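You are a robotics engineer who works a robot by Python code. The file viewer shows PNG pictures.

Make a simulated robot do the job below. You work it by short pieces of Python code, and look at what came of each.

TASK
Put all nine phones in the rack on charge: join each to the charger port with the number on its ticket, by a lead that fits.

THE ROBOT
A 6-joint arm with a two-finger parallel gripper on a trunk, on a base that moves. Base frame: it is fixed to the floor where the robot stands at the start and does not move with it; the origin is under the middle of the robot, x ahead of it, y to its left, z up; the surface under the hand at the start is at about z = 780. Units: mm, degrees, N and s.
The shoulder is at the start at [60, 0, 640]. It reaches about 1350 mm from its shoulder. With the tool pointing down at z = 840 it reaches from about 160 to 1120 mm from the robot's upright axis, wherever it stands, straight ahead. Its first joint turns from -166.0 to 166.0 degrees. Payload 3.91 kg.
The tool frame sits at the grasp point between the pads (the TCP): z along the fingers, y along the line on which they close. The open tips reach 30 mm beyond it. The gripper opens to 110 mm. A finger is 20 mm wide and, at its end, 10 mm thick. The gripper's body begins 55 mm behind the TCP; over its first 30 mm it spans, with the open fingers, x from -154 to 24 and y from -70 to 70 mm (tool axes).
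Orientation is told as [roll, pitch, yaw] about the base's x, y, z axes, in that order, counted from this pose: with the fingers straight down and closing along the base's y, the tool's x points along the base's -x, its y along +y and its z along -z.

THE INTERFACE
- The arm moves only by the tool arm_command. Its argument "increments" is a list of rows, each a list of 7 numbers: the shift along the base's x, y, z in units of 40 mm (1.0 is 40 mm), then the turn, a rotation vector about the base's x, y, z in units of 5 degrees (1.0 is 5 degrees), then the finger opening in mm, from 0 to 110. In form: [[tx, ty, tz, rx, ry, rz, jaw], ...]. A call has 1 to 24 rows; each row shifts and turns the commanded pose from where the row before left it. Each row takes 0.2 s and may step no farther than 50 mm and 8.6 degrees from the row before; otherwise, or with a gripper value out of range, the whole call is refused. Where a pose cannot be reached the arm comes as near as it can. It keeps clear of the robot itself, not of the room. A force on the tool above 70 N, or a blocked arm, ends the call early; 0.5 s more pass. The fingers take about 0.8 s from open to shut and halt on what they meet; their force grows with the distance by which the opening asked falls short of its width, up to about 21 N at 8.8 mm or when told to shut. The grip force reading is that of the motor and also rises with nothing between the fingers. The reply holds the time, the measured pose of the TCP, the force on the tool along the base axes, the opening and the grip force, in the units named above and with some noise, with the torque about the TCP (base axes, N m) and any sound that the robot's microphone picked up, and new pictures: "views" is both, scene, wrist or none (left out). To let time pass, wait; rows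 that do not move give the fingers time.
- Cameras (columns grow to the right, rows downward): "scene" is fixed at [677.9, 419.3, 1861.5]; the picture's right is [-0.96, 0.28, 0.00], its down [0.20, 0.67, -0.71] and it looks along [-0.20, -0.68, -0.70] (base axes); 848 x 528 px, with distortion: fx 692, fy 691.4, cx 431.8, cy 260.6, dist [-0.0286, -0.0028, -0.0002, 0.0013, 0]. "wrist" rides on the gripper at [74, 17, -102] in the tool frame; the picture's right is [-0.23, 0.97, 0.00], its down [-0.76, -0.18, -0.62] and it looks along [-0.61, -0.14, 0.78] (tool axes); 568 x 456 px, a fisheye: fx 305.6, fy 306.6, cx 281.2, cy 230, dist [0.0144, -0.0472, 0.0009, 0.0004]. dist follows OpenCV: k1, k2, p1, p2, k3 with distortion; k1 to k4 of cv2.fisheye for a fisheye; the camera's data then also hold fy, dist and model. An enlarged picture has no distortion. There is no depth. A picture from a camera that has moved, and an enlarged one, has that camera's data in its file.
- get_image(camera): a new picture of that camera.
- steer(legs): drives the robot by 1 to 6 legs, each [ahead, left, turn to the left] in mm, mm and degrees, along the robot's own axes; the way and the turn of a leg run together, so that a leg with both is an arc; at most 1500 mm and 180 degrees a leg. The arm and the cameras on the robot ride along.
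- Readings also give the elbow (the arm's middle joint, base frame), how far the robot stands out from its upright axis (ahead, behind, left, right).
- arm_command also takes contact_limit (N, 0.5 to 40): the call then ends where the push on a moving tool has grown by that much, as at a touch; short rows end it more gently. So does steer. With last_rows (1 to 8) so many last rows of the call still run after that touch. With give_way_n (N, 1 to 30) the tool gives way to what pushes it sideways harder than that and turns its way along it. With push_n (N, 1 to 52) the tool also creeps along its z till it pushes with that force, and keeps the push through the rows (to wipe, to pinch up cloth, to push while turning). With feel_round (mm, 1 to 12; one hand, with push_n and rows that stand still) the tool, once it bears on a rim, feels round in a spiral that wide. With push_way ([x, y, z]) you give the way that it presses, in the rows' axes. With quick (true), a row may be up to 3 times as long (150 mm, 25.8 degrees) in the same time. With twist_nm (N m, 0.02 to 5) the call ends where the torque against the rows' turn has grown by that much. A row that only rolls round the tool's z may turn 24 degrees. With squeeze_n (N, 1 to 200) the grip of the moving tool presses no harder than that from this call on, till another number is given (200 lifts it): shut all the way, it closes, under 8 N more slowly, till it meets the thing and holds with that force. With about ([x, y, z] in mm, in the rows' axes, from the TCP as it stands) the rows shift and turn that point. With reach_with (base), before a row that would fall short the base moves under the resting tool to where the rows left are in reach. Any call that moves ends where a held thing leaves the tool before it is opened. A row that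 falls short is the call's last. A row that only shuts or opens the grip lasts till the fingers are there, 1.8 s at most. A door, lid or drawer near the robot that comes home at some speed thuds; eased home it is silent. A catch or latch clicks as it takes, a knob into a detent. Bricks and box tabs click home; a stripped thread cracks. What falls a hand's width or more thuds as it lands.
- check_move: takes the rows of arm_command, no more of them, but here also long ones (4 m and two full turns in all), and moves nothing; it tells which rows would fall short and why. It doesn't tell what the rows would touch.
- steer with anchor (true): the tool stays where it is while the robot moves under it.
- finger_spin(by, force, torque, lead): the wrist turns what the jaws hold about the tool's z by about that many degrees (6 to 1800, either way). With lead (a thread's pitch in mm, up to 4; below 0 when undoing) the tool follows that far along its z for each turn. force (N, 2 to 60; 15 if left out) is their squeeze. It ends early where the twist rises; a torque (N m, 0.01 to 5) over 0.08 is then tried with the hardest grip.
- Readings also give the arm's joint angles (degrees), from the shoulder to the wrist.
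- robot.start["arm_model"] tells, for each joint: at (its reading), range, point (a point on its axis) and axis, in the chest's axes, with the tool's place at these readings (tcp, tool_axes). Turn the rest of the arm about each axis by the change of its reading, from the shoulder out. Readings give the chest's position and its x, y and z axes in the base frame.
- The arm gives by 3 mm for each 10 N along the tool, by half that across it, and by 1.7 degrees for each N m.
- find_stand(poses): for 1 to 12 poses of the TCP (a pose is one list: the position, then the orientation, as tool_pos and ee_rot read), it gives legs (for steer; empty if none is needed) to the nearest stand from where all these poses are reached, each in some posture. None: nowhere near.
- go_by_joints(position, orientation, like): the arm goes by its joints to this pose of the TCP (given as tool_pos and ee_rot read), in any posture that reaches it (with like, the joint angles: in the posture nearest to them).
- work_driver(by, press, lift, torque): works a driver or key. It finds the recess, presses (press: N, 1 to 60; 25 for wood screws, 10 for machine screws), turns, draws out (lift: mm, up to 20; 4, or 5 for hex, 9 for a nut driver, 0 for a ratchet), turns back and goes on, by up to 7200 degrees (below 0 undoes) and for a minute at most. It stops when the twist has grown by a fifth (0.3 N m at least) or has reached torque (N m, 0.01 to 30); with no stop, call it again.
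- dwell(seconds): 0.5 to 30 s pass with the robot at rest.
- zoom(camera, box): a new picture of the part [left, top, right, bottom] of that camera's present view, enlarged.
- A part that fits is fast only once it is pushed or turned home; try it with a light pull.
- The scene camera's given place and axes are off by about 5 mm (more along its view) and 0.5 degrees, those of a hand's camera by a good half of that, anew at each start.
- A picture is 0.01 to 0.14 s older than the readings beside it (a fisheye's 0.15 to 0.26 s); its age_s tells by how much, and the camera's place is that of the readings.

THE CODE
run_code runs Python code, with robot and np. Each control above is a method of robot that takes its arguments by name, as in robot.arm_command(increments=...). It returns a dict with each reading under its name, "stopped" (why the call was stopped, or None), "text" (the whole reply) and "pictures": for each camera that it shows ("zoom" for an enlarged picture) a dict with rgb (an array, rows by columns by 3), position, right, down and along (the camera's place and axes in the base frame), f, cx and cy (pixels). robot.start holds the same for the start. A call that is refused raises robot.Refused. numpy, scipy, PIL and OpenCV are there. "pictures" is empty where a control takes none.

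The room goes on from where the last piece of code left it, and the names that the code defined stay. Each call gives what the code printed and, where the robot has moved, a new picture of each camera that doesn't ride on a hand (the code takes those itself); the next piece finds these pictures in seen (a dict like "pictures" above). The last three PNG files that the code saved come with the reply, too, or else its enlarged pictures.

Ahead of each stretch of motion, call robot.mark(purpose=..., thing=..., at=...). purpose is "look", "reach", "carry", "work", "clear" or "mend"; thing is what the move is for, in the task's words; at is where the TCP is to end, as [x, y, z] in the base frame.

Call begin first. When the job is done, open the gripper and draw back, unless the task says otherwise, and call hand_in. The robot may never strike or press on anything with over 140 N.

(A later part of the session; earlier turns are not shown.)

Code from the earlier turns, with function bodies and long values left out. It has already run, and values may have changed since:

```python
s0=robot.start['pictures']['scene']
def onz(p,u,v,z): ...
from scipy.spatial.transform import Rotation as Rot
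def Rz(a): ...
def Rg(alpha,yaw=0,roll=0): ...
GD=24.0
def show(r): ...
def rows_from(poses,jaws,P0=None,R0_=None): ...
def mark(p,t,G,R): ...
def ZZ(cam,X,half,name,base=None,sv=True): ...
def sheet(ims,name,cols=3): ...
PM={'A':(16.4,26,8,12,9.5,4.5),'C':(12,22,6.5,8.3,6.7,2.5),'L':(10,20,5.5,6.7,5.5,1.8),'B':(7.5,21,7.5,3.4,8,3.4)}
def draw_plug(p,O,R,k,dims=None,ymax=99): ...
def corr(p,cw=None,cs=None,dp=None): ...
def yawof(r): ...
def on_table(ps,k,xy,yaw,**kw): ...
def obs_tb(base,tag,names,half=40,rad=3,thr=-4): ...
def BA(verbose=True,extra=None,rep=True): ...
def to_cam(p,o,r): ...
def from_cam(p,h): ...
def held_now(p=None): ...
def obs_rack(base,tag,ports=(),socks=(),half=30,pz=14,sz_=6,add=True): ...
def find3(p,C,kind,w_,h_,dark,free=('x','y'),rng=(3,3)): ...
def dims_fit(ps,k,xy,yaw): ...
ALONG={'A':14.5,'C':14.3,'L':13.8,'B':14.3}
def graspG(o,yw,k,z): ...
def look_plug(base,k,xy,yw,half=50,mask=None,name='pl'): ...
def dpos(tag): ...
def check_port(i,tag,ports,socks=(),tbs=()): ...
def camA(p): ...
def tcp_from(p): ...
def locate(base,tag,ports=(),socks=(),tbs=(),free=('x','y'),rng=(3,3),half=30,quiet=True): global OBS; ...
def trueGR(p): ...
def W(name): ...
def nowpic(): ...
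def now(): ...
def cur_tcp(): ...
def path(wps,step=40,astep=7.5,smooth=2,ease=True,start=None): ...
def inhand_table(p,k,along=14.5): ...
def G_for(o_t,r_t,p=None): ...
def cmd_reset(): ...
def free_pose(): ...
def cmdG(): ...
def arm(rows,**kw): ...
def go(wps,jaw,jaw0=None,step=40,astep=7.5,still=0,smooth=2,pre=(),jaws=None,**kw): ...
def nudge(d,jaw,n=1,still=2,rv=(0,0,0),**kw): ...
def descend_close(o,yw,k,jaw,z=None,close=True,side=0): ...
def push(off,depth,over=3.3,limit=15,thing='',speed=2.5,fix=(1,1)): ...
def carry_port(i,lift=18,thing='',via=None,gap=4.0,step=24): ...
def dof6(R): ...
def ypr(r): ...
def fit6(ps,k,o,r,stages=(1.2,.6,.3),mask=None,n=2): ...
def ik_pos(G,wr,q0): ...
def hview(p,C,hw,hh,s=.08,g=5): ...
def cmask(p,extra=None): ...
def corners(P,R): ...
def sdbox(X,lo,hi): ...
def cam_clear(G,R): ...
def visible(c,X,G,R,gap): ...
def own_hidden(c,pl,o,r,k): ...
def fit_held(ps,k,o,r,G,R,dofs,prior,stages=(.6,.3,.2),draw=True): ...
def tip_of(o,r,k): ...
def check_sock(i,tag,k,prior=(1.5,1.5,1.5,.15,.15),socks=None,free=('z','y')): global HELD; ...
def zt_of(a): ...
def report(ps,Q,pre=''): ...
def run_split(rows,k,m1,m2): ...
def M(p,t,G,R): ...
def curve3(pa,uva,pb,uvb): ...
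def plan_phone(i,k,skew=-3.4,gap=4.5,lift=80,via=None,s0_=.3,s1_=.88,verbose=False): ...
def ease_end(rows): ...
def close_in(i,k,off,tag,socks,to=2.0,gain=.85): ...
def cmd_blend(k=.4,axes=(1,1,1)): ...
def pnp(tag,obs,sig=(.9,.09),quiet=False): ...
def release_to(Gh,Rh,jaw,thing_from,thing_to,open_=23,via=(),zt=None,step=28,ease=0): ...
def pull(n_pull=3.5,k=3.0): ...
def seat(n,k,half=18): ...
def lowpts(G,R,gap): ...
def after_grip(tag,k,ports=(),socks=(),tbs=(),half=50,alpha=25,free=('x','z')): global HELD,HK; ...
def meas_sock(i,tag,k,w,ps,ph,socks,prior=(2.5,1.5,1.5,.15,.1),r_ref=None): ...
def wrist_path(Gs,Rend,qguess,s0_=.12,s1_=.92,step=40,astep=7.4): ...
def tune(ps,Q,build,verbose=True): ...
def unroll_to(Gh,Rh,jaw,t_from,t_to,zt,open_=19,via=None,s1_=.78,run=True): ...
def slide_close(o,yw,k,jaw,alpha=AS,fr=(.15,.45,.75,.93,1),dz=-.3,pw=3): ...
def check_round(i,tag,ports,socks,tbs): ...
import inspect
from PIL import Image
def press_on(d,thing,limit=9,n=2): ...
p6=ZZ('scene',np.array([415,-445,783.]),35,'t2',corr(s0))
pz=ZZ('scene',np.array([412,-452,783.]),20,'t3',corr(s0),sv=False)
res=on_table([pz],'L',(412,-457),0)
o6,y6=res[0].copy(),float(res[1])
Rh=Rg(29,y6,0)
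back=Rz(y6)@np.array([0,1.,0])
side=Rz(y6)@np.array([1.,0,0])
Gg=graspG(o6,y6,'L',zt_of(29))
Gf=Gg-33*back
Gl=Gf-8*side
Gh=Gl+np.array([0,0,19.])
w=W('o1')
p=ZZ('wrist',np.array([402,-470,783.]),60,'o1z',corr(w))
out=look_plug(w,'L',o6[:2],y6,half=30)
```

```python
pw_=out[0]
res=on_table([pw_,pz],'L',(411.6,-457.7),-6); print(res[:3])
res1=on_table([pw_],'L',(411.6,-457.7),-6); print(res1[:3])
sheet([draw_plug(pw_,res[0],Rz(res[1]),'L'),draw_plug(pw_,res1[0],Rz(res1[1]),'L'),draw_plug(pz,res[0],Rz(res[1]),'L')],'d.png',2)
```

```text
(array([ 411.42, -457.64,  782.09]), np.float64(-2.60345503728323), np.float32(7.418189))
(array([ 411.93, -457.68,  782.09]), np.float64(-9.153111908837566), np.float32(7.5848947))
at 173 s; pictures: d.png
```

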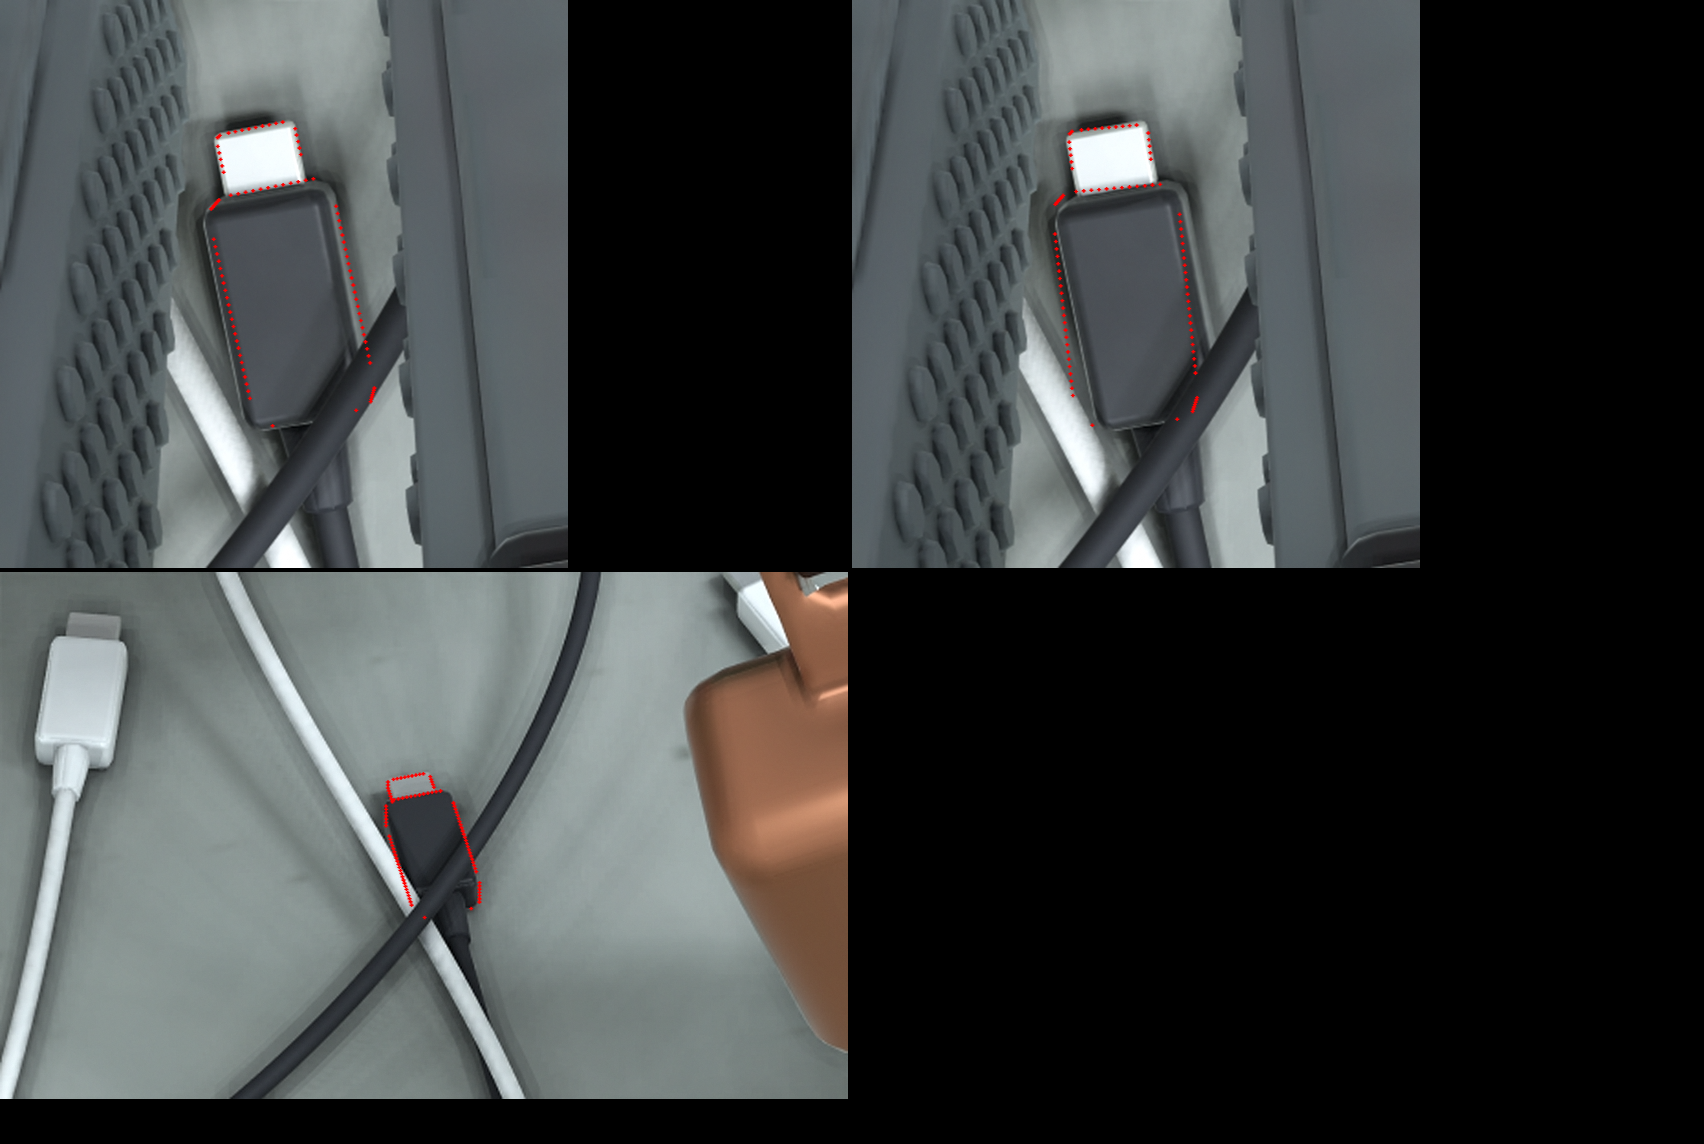

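```python
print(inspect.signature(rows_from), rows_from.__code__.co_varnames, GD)
o6=np.array([411.8,-457.7,782.09]); y6=-3.5
Rh=Rg(29,y6,0); zt=zt_of(29)
Gg=graspG(o6,y6,'L',zt)
Gs=[np.array([405,-476.5,801]),np.array([406.5,-477,zt+4.5]),np.array([408,-477,zt+1.0]),Gg-31*back+[0,0,.5],Gg-25*back+[0,0,.4],Gg-18*back+[0,0,.4],Gg-11*back+[0,0,.4],Gg-5*back+[0,0,.3],Gg-1*back+[0,0,.1],Gg+[0,0,-.2]]
js=[12,12,12,16,16,16,16,16,16,16]
rows=rows_from([(G-GD*Rh[:,2],Rh) for G in Gs],js,*free_pose())
print(np.array(rows)*[40,40,40,5,5,5,1])
```

```text
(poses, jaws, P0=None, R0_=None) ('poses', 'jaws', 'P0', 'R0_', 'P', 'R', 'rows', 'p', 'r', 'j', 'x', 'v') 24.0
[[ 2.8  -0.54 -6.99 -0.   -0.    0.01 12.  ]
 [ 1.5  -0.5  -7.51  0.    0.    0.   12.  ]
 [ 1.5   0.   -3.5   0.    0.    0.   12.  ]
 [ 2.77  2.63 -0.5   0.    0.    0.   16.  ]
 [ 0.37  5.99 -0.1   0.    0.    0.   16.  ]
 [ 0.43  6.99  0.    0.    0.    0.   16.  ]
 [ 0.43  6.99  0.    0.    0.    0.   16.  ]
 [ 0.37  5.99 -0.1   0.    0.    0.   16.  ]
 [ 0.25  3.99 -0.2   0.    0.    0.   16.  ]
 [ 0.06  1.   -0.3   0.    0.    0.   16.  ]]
at 173 s; pictures: none, as the robot has not moved
```

```python
d=np.array([-0.5,0,0.4])
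rows=rows_from([(G+d-GD*Rh[:,2],Rh) for G in Gs],js,*free_pose())
mark('reach','black lead, small plug for phone 5',Gg,Rh)
r=arm(rows+[[0,0,0,0,0,0,16]]*2); show(r)
w=W('o2')
ims=locate(w,'o2',(8,),(6,),('tb1','tb4','tb5'),free=('x','z'))
print(now()[0],cmdG(),Gg)
out=look_plug(w,'L',o6[:2],y6,half=45)
```

```text
t 175.0 stop None G [423.04, -445.06, 793.26] rot [0.2, 28.9, 86.7] F [-0.9, -1.1, -0.4] T [0.01, -0.01, 0.02] gap 16.4 0.0 q [43.0, -4.9, 0.0, 125.8, -32.2, 44.4, -109.1]
   > mean force: [-0.09, -0.72, 0.31]
   > joints allow a turn about the tool's z of: [280.0, -60.0]
pnp [-0.06, 0.34, -0.39, 0.02, -0.0, 0.03] sd [0.35, 0.3, 0.26] res {'tb1': 0.4, 'tb4': 0.9, 'tb5': 0.5}
[ 411.91 -443.92  790.13] [ 412.17 -443.43  789.19] [ 412.67 -443.43  788.99]
plug [411.56, -457.67, 782.09] 2.9 8.9
at 175 s; pictures: scene, o2.png
```

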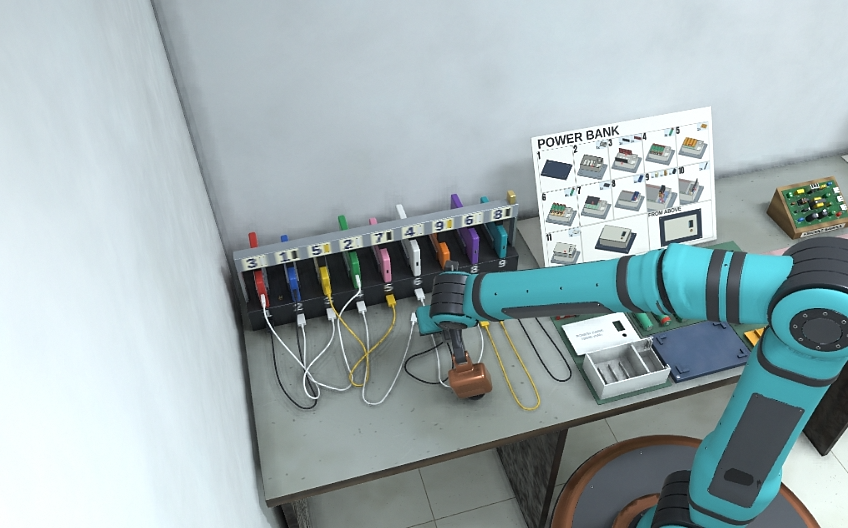

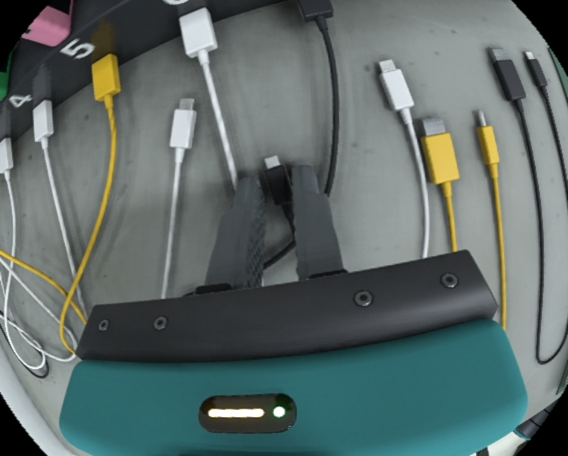

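```python
p=ZZ('wrist',np.array([412,-440,783.]),45,'o2z',corr(w))
```

```text
at 175 s; pictures: o2z.png
```

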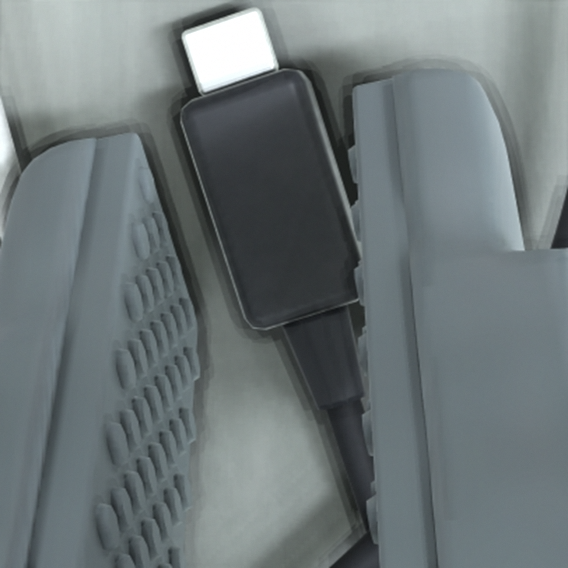

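```python
r=arm([[0,0.6/40,-1.2/40,0,0,0,16],[0,0,0,0,0,0,0]]+[[0]*7]*3); show(r)
x=after_grip('o3','L',(8,),(6,),('tb1','tb4','tb5'),half=40,alpha=29)
```

```text
t 176.4 stop None G [424.0, -443.86, 792.05] rot [0.3, 28.9, 86.7] F [0.2, 0.1, 0.6] T [-0.01, -0.02, -0.01] gap 9.9 20.9 q [42.8, -4.8, 0.0, 125.8, -32.3, 44.5, -108.9]
   > mean force: [0.36, -0.61, 0.41]
   > joints allow a turn about the tool's z of: [280.0, -60.0]
pnp [0.5, 0.34, -0.05, 0.01, -0.01, 0.04] sd [0.36, 0.3, 0.26] res {'tb1': 0.5, 'tb4': 0.9, 'tb5': 0.4}
above touch 0.47 Fz 0.41
on table [411.59, -458.2, 782.09] yaw -3.5 tool yaw -3.4 sc 9.0 G-o [0.5, 14.92, 7.37]
HELD [-3.25, -33.82, 156.57]
at 176 s; pictures: scene, o3.png, e.png
```

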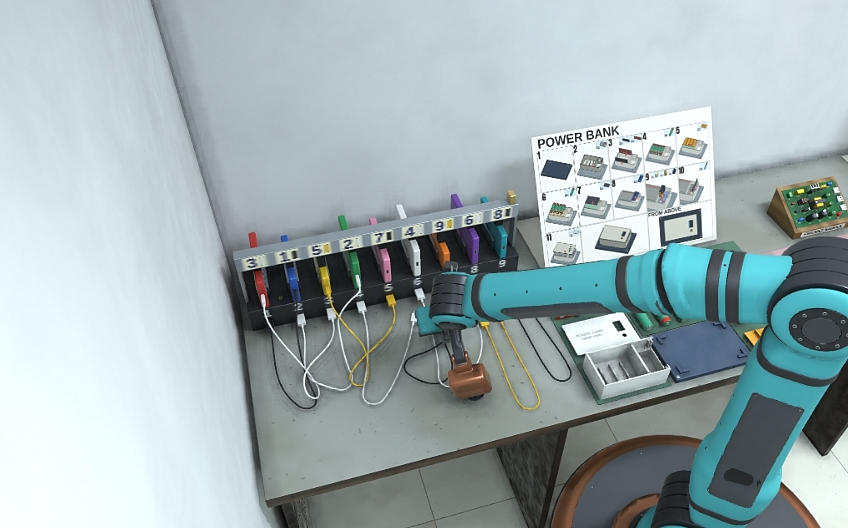

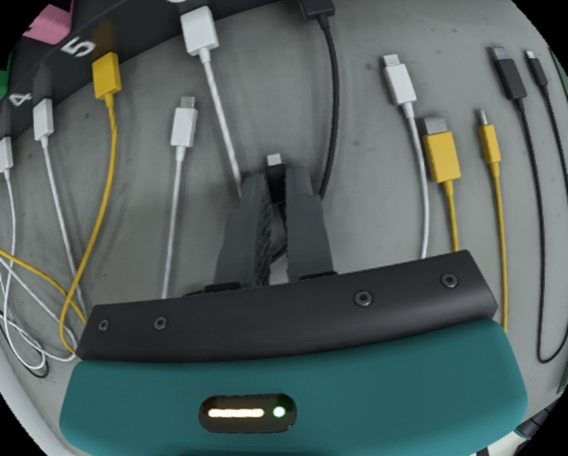

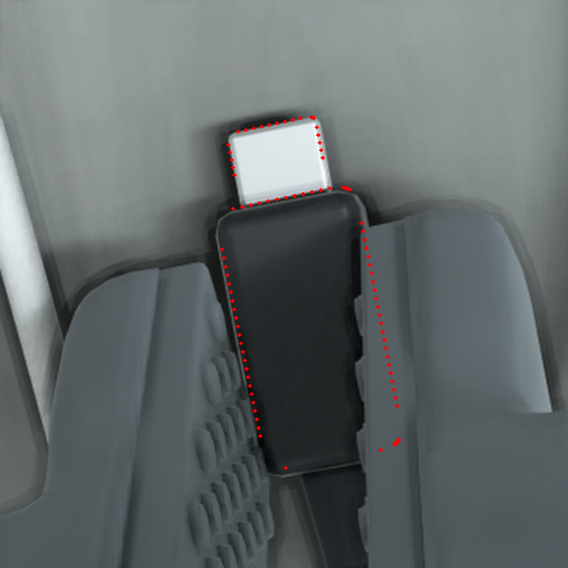

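```python
rows,Gt,Rt,ok=plan_phone(5,'L',skew=-3.2,gap=4.5,lift=80,verbose=True)
print(ok,Gt,len(rows))
def trace(rows):
    P,R=free_pose(); P=P.copy(); R=R.copy(); out=[]
    for rw in rows:
        P=P+np.array(rw[:3])*40; R=Rot.from_rotvec(np.radians(np.array(rw[3:6])*5)).as_matrix()@R
        out.append((P+GD*R[:,2],R))
    return out
G0,R0=cmdG(),free_pose()[1]
for G,R in trace(rows): print(np.round(G), np.round(R[:,2],2), cam_clear(G,R))
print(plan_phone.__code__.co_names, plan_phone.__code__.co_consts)
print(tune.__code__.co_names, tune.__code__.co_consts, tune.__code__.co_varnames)
```

```text
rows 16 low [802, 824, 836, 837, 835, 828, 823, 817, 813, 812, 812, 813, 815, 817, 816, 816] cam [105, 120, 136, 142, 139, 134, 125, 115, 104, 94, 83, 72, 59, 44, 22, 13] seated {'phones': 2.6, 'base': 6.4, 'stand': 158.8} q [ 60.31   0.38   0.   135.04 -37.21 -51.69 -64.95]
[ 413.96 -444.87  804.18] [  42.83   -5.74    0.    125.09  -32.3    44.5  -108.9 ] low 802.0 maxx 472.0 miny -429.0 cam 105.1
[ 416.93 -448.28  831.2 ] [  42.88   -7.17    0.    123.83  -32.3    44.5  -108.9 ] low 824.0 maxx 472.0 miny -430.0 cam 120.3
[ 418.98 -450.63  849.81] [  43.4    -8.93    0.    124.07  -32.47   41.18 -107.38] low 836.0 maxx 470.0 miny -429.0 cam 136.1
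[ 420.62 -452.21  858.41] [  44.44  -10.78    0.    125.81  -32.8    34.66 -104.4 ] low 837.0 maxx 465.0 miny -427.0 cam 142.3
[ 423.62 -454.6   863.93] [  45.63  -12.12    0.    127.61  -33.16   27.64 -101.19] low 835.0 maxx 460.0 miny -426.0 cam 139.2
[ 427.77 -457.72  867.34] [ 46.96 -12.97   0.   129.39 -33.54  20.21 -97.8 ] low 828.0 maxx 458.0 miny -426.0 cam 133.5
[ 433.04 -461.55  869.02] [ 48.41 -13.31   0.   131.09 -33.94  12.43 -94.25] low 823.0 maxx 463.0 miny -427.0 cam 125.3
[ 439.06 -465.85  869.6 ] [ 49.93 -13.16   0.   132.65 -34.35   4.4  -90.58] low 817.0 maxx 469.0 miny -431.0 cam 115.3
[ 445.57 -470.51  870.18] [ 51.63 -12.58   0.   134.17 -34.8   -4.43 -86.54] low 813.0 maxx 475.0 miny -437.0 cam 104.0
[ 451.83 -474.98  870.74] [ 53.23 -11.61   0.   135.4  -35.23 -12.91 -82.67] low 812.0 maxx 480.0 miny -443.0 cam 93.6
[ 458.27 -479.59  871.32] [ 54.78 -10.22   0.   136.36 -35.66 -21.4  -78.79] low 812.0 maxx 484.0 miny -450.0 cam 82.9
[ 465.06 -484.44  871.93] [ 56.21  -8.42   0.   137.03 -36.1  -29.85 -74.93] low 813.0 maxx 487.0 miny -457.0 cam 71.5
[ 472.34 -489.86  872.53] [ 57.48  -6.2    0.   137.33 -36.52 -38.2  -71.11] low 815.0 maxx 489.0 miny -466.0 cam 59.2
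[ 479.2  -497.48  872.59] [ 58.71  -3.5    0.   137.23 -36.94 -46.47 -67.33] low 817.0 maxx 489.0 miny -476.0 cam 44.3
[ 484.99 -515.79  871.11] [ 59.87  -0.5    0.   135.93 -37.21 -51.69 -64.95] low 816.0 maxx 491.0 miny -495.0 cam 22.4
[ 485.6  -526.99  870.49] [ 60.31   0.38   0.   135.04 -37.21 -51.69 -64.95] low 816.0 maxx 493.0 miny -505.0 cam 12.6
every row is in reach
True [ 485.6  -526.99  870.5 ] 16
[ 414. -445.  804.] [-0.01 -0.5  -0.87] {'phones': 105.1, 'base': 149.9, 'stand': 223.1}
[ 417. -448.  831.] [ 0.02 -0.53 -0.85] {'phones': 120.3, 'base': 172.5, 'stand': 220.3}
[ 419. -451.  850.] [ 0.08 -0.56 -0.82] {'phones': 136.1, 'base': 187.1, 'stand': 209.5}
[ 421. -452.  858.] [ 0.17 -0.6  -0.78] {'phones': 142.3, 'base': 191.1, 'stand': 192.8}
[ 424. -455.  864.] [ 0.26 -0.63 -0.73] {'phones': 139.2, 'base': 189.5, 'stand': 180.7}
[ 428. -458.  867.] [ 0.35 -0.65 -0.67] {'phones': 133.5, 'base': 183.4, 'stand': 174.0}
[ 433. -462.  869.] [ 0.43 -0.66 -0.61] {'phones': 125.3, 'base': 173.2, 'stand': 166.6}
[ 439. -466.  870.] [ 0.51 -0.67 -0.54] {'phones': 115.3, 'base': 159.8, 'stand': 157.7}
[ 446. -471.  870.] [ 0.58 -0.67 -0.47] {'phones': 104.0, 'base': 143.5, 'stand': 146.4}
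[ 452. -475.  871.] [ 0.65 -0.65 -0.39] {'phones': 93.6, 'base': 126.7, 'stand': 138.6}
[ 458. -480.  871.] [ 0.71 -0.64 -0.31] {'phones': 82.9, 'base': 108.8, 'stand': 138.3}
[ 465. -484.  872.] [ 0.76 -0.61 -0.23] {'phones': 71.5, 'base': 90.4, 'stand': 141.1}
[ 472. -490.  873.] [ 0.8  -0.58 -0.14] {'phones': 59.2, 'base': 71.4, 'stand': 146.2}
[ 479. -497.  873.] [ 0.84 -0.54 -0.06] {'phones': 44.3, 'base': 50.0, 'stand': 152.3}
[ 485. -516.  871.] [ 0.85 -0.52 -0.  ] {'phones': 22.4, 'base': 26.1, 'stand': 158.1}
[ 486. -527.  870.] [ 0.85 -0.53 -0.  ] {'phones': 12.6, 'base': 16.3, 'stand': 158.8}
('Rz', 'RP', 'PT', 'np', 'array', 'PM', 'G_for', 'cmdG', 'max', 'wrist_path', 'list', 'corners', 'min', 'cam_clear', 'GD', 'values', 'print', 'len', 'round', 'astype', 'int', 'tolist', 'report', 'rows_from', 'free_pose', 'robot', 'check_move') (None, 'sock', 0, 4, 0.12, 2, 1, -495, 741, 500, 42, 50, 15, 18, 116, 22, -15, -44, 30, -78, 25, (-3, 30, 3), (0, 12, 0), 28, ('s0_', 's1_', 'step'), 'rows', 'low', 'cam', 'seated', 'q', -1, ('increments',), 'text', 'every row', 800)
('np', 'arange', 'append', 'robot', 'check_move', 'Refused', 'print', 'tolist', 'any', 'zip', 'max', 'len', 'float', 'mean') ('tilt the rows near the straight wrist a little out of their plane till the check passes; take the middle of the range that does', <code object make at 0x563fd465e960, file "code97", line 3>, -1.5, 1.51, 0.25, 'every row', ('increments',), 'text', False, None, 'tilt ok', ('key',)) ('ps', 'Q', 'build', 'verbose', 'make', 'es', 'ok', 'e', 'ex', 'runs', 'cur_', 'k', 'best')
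at 176 s; pictures: scene
```

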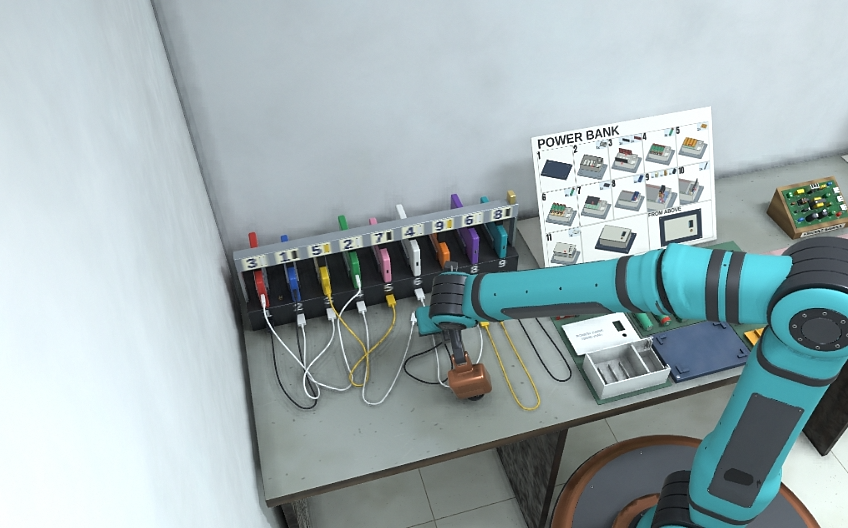

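```python
mark('carry','black lead, small plug to phone 5',Gt,Rt)
r=arm(ease_end(rows)+[[0]*7]*4); show(r)
w,ps,ph=check_sock(5,'o4','L')
```

```text
t 180.7 stop None G [482.58, -527.24, 883.22] rot [-90.0, 0.5, 58.0] F [1.6, 0.5, 1.0] T [-0.02, 0.0, -0.01] gap 9.9 20.3 q [60.5, 0.3, 0.0, 135.3, -37.1, -52.1, -65.5]
   > mean force: [-0.11, -0.05, 0.16]
   > joints allow a turn about the tool's z of: [230.0, -100.0]
at 181 s; pictures: scene, o4.png
```

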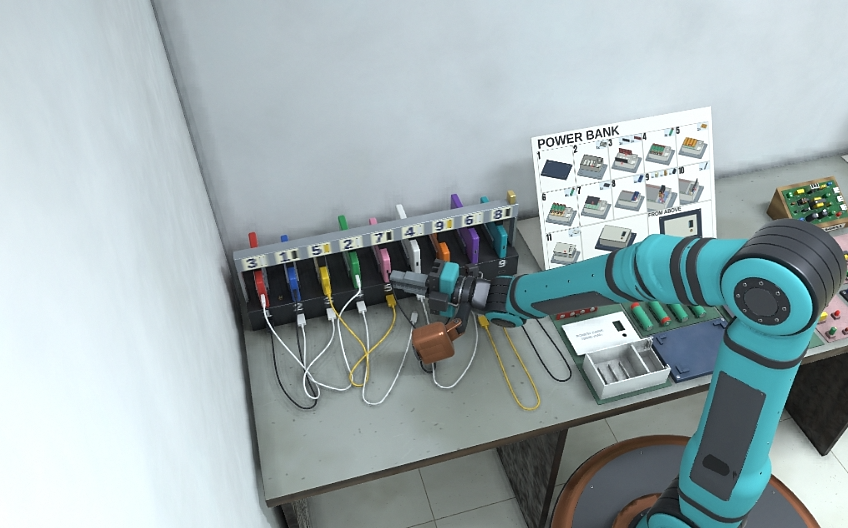

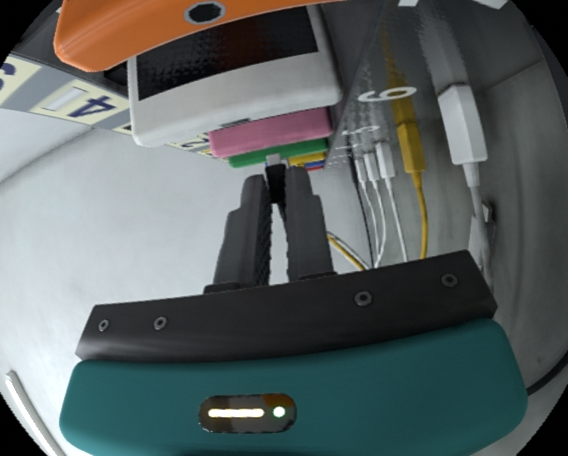

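```python
off,o,r_=meas_sock(5,'o4','L',w,ps,ph,(5,6,7))
```

```text
pnp [-1.97, -0.36, -1.63, -0.0, -0.08, 0.0] sd [0.25, 0.23, 0.13] res {'sock5': 0.2, 'sock6': 0.7, 'sock7': 0.7}
pred tip [-1.44, 4.38, 0.91]
cands [(18.8, -0.2), (18.8, -0.2), (18.6, -0.21), (18.4, -0.21)]
tip off [-1.72, 4.67, 1.08] skew z,x,roll [-4.03 -0.15  0.09] [-0.0, 0.25, 0.2, -0.21, 0.05] 18.7
at 181 s; pictures: d.png
```

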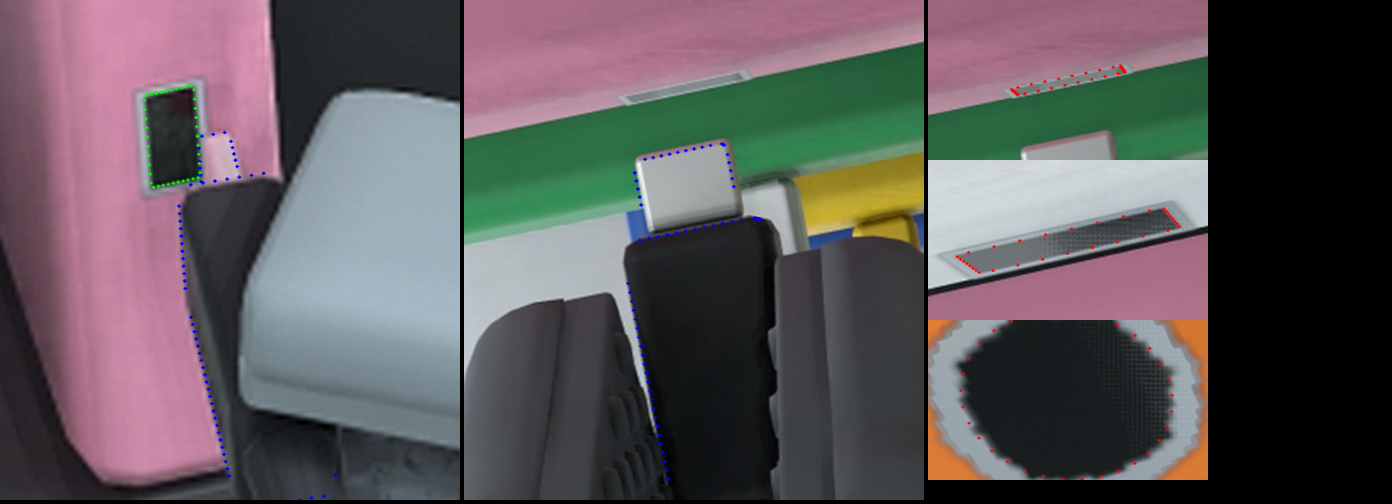

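```python
HELD=to_cam(ph,o,r_)
x=close_in(5,'L',off,'o5',(5,6,7),to=1.8,gain=.9)
print(type(x), x if not isinstance(x,tuple) else x[0])
```

```text
t 181.8 stop None G [484.75, -529.64, 882.86] rot [-90.1, 0.6, 57.9] F [-2.0, 1.3, 0.3] T [-0.01, -0.02, -0.03] gap 9.9 20.9 q [60.4, 0.7, 0.0, 135.0, -36.9, -52.2, -65.7]
   > mean force: [-0.79, 0.55, 0.27]
   > joints allow a turn about the tool's z of: [230.0, -100.0]
   moved [3.5, -3.67, 0.22]
pnp [-1.18, 0.7, -1.51, -0.01, -0.11, 0.06] sd [0.27, 0.25, 0.15] res {'sock6': 0.7, 'sock7': 0.8}
pred tip [0.55, 1.84, 0.1]
cands [(19.7, -0.3), (19.6, -0.31), (19.5, -0.32), (19.3, -0.33)]
tip off [0.18, 1.9, 0.07] skew z,x,roll [-4.72 -0.1   0.11] [-0.02, 0.01, 0.02, -0.16, 0.04] 19.5
<class 'tuple'> [0.18 1.9  0.07]
at 182 s; pictures: scene, o5.png, d.png
```

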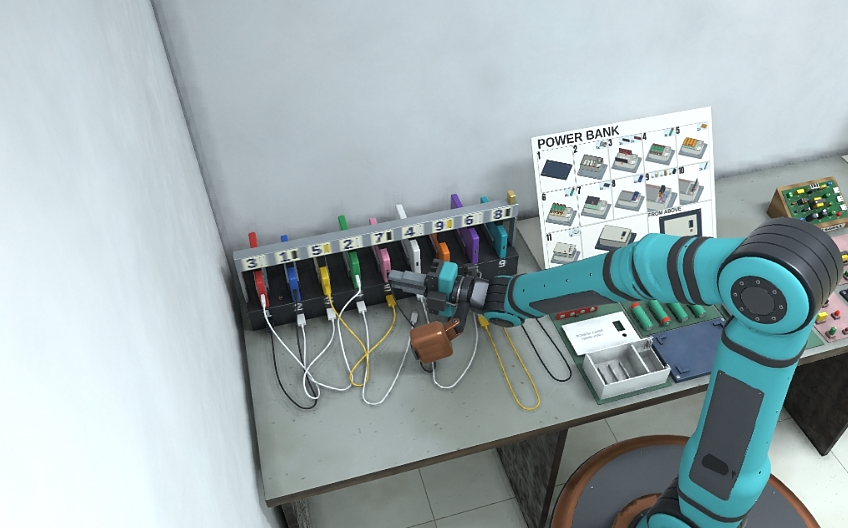

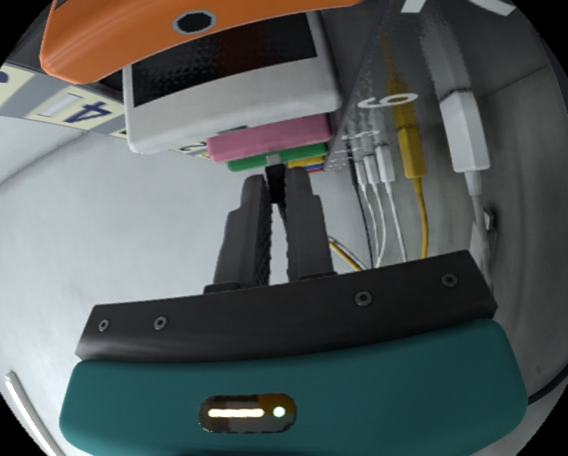

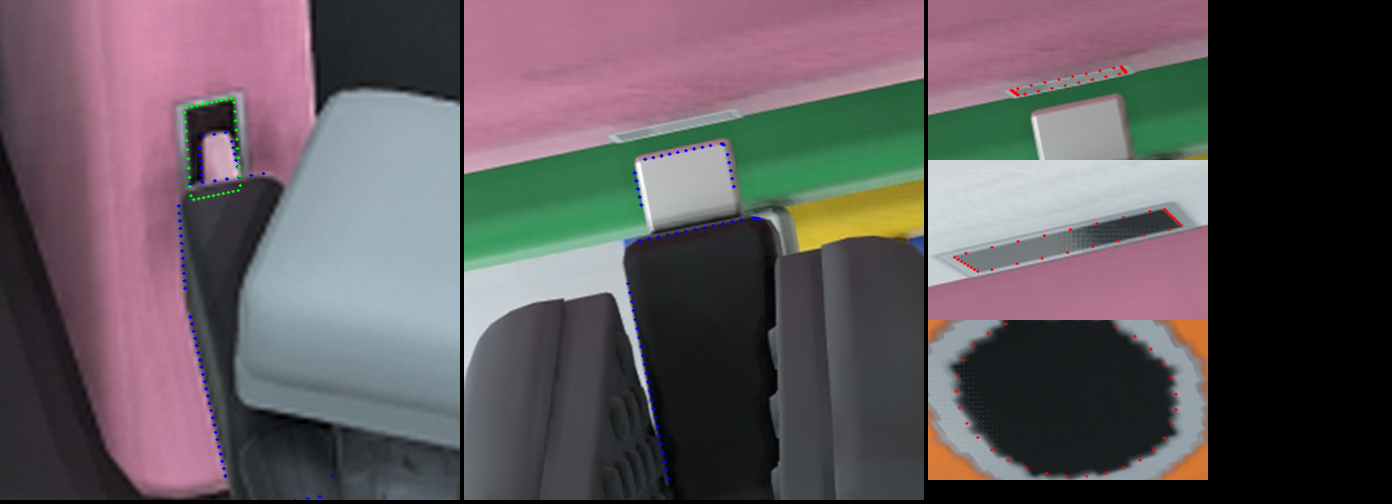

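```python
push(np.array([0.15,1.9,0.05]),5.5,over=3,limit=14,thing='black lead, small plug into phone 5')
```

```text
t 183.8 stop None G [484.27, -536.49, 882.58] rot [-89.9, -0.1, 58.2] F [-0.4, 8.7, -0.1] T [-0.03, -0.02, 0.18] gap 9.9 21.2 q [61.1, 1.4, 0.0, 134.2, -38.2, -52.5, -64.4]
   > mean force: [-1.14, 8.18, 1.78]
   > joints allow a turn about the tool's z of: [230.0, -100.0]
   > heard: snap
   went [1.49, -8.24, 0.5] needed 7.4
at 184 s; pictures: scene
```

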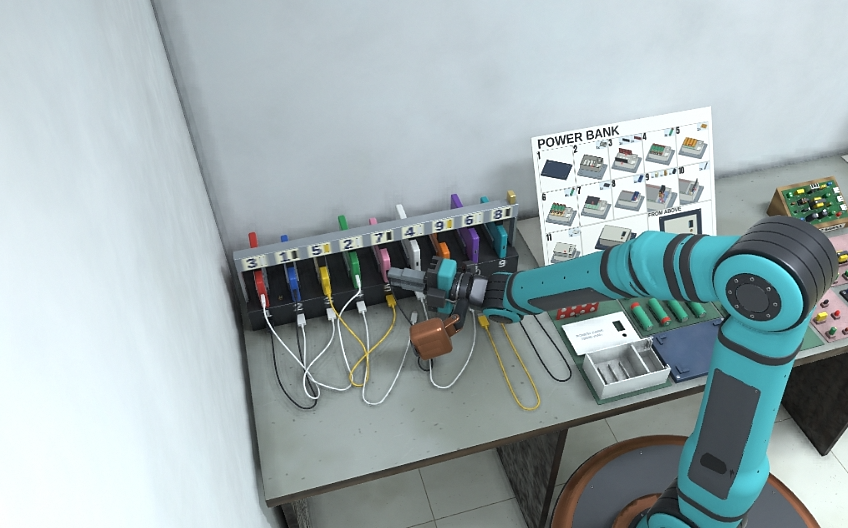

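```python
pull(2.5,2.8)
w=W('o6')
ps=ZZ('scene',np.array([440,-460,810.]),70,'t1',corr(s0)); ps['tag']='t1'
```

```text
t 184.9 stop None G [484.47, -536.27, 882.45] rot [-90.1, 0.2, 57.7] F [1.0, -5.1, 1.9] T [-0.14, -0.09, -0.1] gap 9.9 21.0 q [60.7, 1.2, 0.0, 134.5, -37.0, -52.3, -65.3]
   > mean force: [1.17, -3.75, 2.63]
   > joints allow a turn about the tool's z of: [230.0, -100.0]
   moved [-0.42, 1.42, -0.29]
at 185 s; pictures: scene, o6.png, t1.png
```

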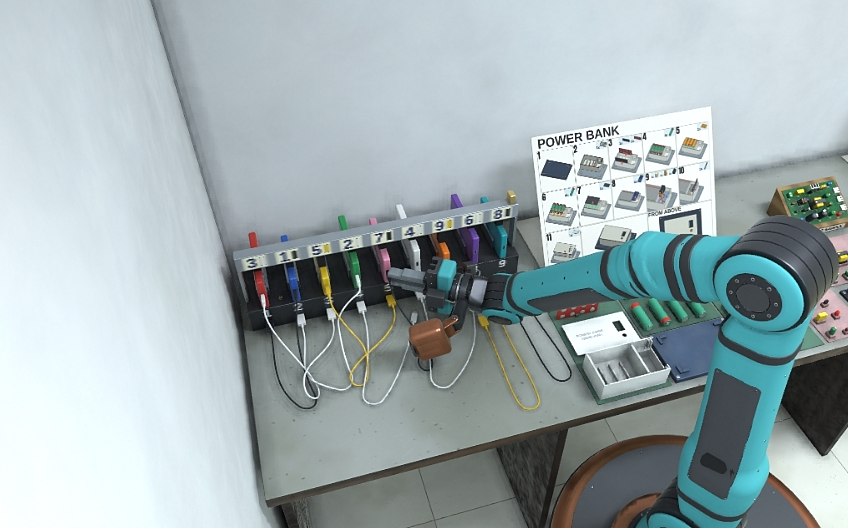

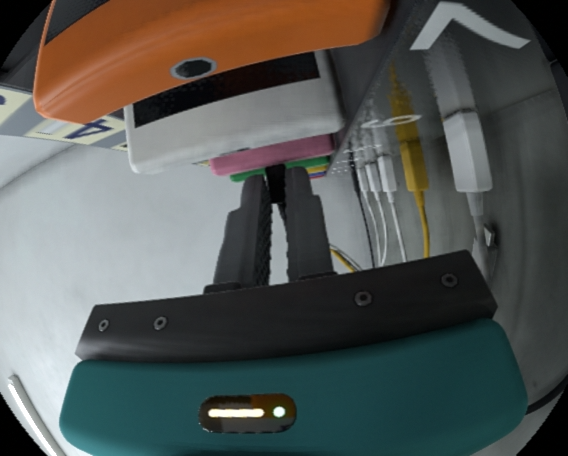

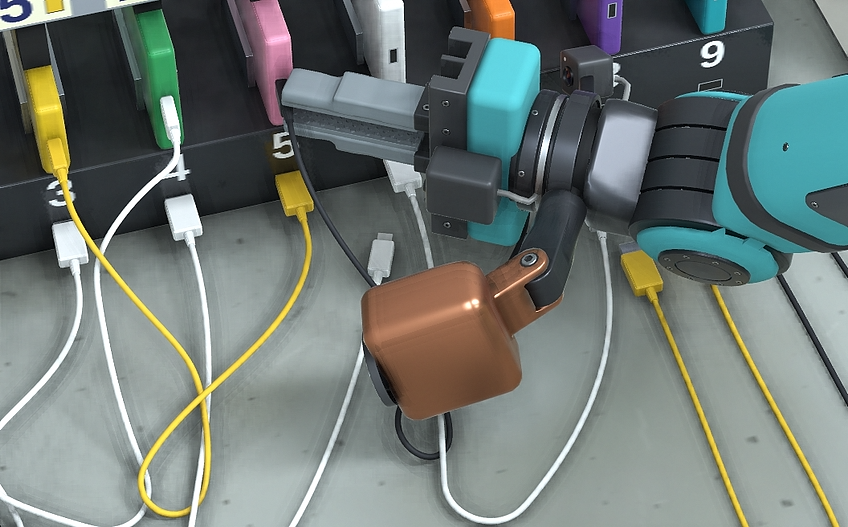

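```python
c=corr(ps)
for uv in [(289,112),(296,145),(305,175),(325,225),(350,260),(372,285),(400,410),(397,430),(415,453),(435,458),(450,440)]:
    print(uv,[np.round(onz(c,uv[0],uv[1],zz_),0).tolist() for zz_ in (870,850,830,810,795,781)])
pz=ZZ('scene',np.array([454,-494,783.]),20,'t3',corr(s0),sv=False); pz['tag']='t3'
res=on_table([pz],'C',(451,-502),-16); print(res[:3])
Image.fromarray(draw_plug(pz,res[0],Rz(res[1]),'C')).save('d.png')
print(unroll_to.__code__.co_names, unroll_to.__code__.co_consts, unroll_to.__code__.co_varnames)
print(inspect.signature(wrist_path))
```

```text
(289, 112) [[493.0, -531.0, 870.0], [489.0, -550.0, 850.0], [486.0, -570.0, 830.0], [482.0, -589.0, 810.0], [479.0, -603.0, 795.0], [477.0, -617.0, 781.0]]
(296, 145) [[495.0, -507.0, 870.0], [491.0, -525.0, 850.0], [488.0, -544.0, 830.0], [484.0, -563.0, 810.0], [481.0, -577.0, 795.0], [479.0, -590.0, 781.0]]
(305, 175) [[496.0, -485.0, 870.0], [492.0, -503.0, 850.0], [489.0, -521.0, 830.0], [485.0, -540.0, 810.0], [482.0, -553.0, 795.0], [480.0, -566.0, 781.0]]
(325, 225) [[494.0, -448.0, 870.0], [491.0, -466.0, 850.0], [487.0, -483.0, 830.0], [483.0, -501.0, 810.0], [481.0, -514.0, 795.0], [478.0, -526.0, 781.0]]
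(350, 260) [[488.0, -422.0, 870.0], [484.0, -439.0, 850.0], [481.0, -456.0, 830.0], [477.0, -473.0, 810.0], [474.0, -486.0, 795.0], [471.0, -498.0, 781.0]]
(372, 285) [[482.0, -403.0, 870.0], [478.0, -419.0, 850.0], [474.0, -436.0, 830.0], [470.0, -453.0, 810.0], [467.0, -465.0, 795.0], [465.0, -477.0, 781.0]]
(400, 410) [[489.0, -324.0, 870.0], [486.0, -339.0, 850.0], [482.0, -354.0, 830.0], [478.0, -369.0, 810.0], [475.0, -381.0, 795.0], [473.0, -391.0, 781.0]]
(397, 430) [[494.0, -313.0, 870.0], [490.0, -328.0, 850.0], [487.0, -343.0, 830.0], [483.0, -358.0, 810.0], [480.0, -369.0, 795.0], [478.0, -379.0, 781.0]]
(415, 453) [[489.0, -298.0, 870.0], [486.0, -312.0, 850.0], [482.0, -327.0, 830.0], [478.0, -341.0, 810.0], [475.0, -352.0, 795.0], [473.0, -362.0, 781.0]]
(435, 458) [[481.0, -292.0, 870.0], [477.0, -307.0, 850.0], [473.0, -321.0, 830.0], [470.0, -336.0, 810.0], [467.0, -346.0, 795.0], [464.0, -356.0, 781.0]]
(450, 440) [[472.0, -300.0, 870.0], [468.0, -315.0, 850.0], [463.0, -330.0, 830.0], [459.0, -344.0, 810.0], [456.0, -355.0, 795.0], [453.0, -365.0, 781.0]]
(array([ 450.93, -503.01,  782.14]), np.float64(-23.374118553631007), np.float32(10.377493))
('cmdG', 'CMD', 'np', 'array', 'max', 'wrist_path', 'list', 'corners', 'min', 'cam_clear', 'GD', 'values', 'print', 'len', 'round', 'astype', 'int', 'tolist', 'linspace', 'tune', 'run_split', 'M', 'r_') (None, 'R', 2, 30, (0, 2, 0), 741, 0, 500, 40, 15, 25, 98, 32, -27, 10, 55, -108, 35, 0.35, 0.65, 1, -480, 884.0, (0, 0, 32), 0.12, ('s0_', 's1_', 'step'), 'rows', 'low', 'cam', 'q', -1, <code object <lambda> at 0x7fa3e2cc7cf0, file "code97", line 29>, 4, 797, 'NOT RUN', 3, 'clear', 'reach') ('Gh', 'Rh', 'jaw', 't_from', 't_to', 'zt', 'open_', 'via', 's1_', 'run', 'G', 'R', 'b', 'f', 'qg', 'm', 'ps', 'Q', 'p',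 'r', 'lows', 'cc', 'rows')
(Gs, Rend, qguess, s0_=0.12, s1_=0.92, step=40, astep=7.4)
at 185 s; pictures: d.png
```

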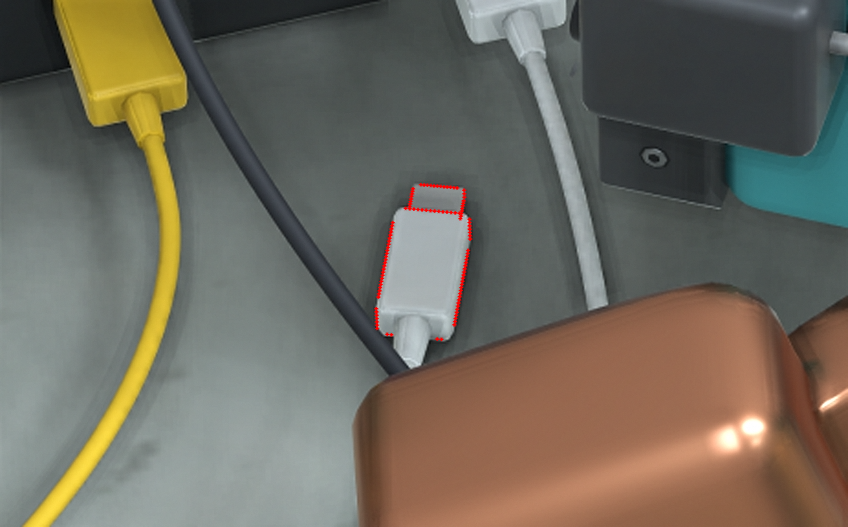

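```python
o5,y5=res[0].copy(),float(res[1])
Rh=Rg(29,y5,0); Gh=graspG(o5,y5,'C',803)
print(Gh, cam_clear(graspG(o5,y5,'C',789),Rh))
x=unroll_to(Gh,Rh,17,'black lead, small plug in phone 5','white lead, small plug for phone 6',zt_of(29),via=[np.array([445,-495,878.])],run=False)
print(type(x))
```

```text
[ 457.   -488.97  803.  ] {'phones': 58.2, 'base': 114.5, 'stand': 266.7}
rows 15 low [815, 818, 821, 826, 831, 835, 838, 840, 842, 843, 843, 839, 834, 815, 804] cam [16, 32, 45, 56, 70, 81, 91, 99, 106, 114, 110, 103, 95, 76, 66] q [ 41.31   3.51   0.   115.17 -33.66  56.43 -89.87]
tilt ok [-0.25, 0.0, 0.25, 0.5, 0.75]
NOT RUN
<class 'NoneType'>
at 185 s; pictures: scene
```

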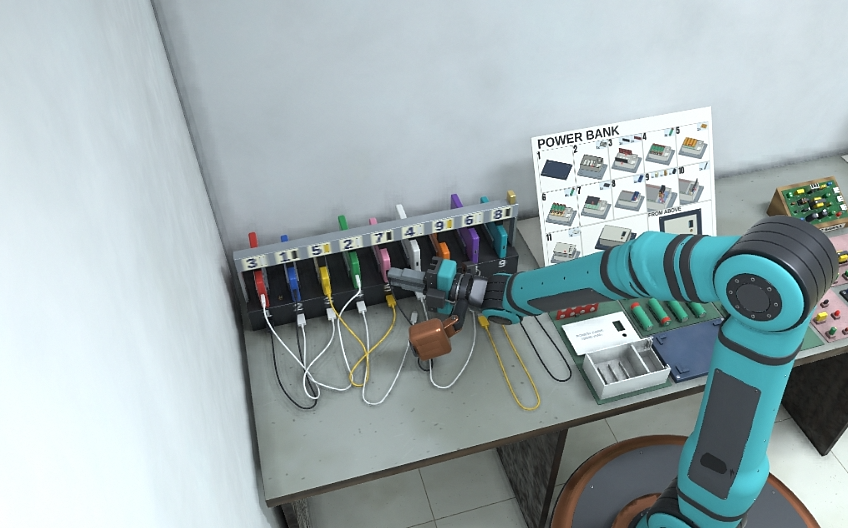

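```python
x=unroll_to(Gh,Rh,17,'black lead, small plug in phone 5','white lead, small plug for phone 6',zt_of(29),via=[np.array([445,-495,878.])],run=True)
w=W('p1')
ims=locate(w,'p1',(8,9),(6,7),('tb1','tb4','tb5'),free=('x','z'))
print(now()[0],cmdG())
out=look_plug(w,'C',o5[:2],y5,half=50)
p=ZZ('wrist',np.array([460,-480,790.]),70,'p1z',corr(w)); p['tag']='p1'
```

```text
rows 15 low [815, 818, 821, 826, 831, 835, 838, 840, 842, 843, 843, 839, 834, 815, 804] cam [16, 32, 45, 56, 70, 81, 91, 99, 106, 114, 110, 103, 95, 76, 66] q [ 41.31   3.51   0.   115.17 -33.66  56.43 -89.87]
tilt ok [-0.25, 0.0, 0.25, 0.5, 0.75]
t 190.6 stop None G [467.02, -493.75, 809.02] rot [0.0, 29.2, 66.9] F [-0.4, -0.7, 0.4] T [-0.01, 0.01, -0.01] gap 17.2 0.0 q [41.4, 3.3, 0.0, 115.4, -33.7, 56.2, -90.3]
   > mean force: [-0.04, -0.15, 0.07]
   > joints allow a turn about the tool's z of: [260.0, -80.0]
pnp [-0.88, 0.26, 0.09, -0.01, 0.04, 0.02] sd [0.14, 0.26, 0.19] res {'tb1': 0.3, 'tb4': 1.6, 'tb5': 0.4, 'sock6': 0.1}
[ 456.16 -488.89  803.63] [ 457.   -488.97  803.  ]
plug [451.03, -502.99, 782.14] -23.2 12.0
at 191 s; pictures: scene, p1.png, p1z.png
```

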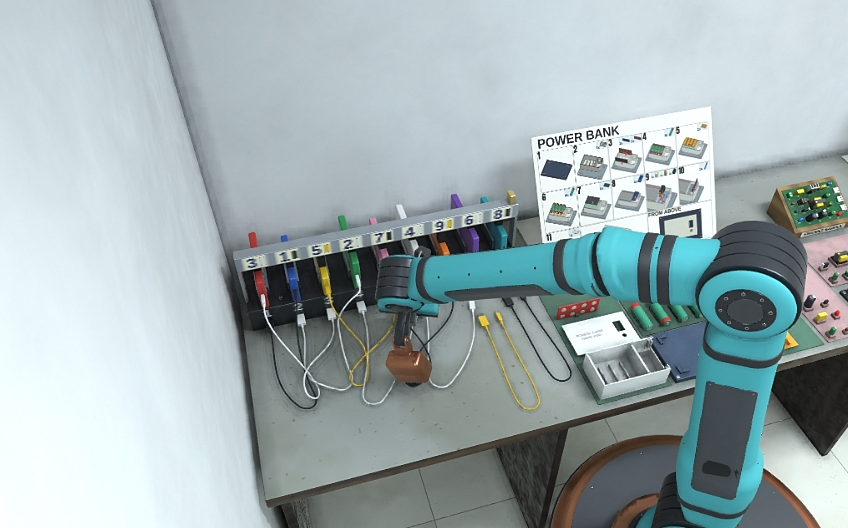

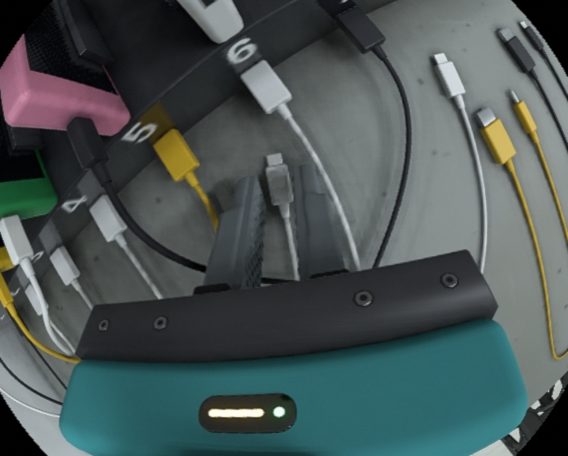

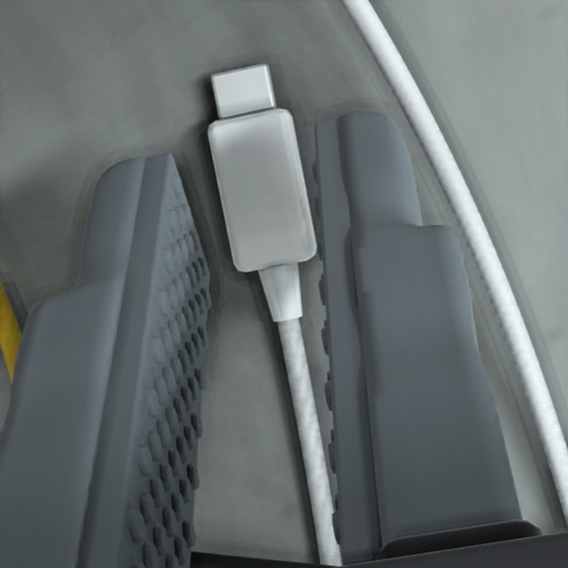

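```python
o5,y5=out[1],float(out[2])
mark('reach','white lead, small plug for phone 6',graspG(o5,y5,'C',zt_of(29)),Rg(29,y5,0))
slide_close(o5+np.array([0.4,0,0]),y5,'C',17,alpha=29.0,fr=(0.3,0.65,0.92,1),dz=-0.6,pw=1)
x=after_grip('p2','C',(8,),(6,),('tb1','tb4','tb5'),half=40,alpha=29)
```

```text
t 192.6 stop None G [466.38, -493.64, 793.51] rot [0.1, 29.2, 66.9] F [0.6, 1.1, 2.2] T [0.03, -0.03, 0.0] gap 11.1 21.2 q [41.4, 4.0, 0.0, 116.3, -34.3, 55.0, -89.3]
   > mean force: [-0.2, 0.61, 1.98]
   > joints allow a turn about the tool's z of: [260.0, -80.0]
   off target [-2.02, -1.31, 0.53]
pnp [0.71, 1.29, 0.33, 0.03, -0.01, 0.04] sd [0.36, 0.31, 0.25] res {'tb1': 0.8, 'tb4': 0.8, 'tb5': 0.4}
above touch 0.26 Fz 1.98
on table [449.84, -502.82, 782.14] yaw -23.0 tool yaw -23.1 sc 10.8 G-o [0.43, 15.32, 6.9]
HELD [-3.44, -34.11, 156.12]
at 193 s; pictures: scene, p2.png, e.png
```

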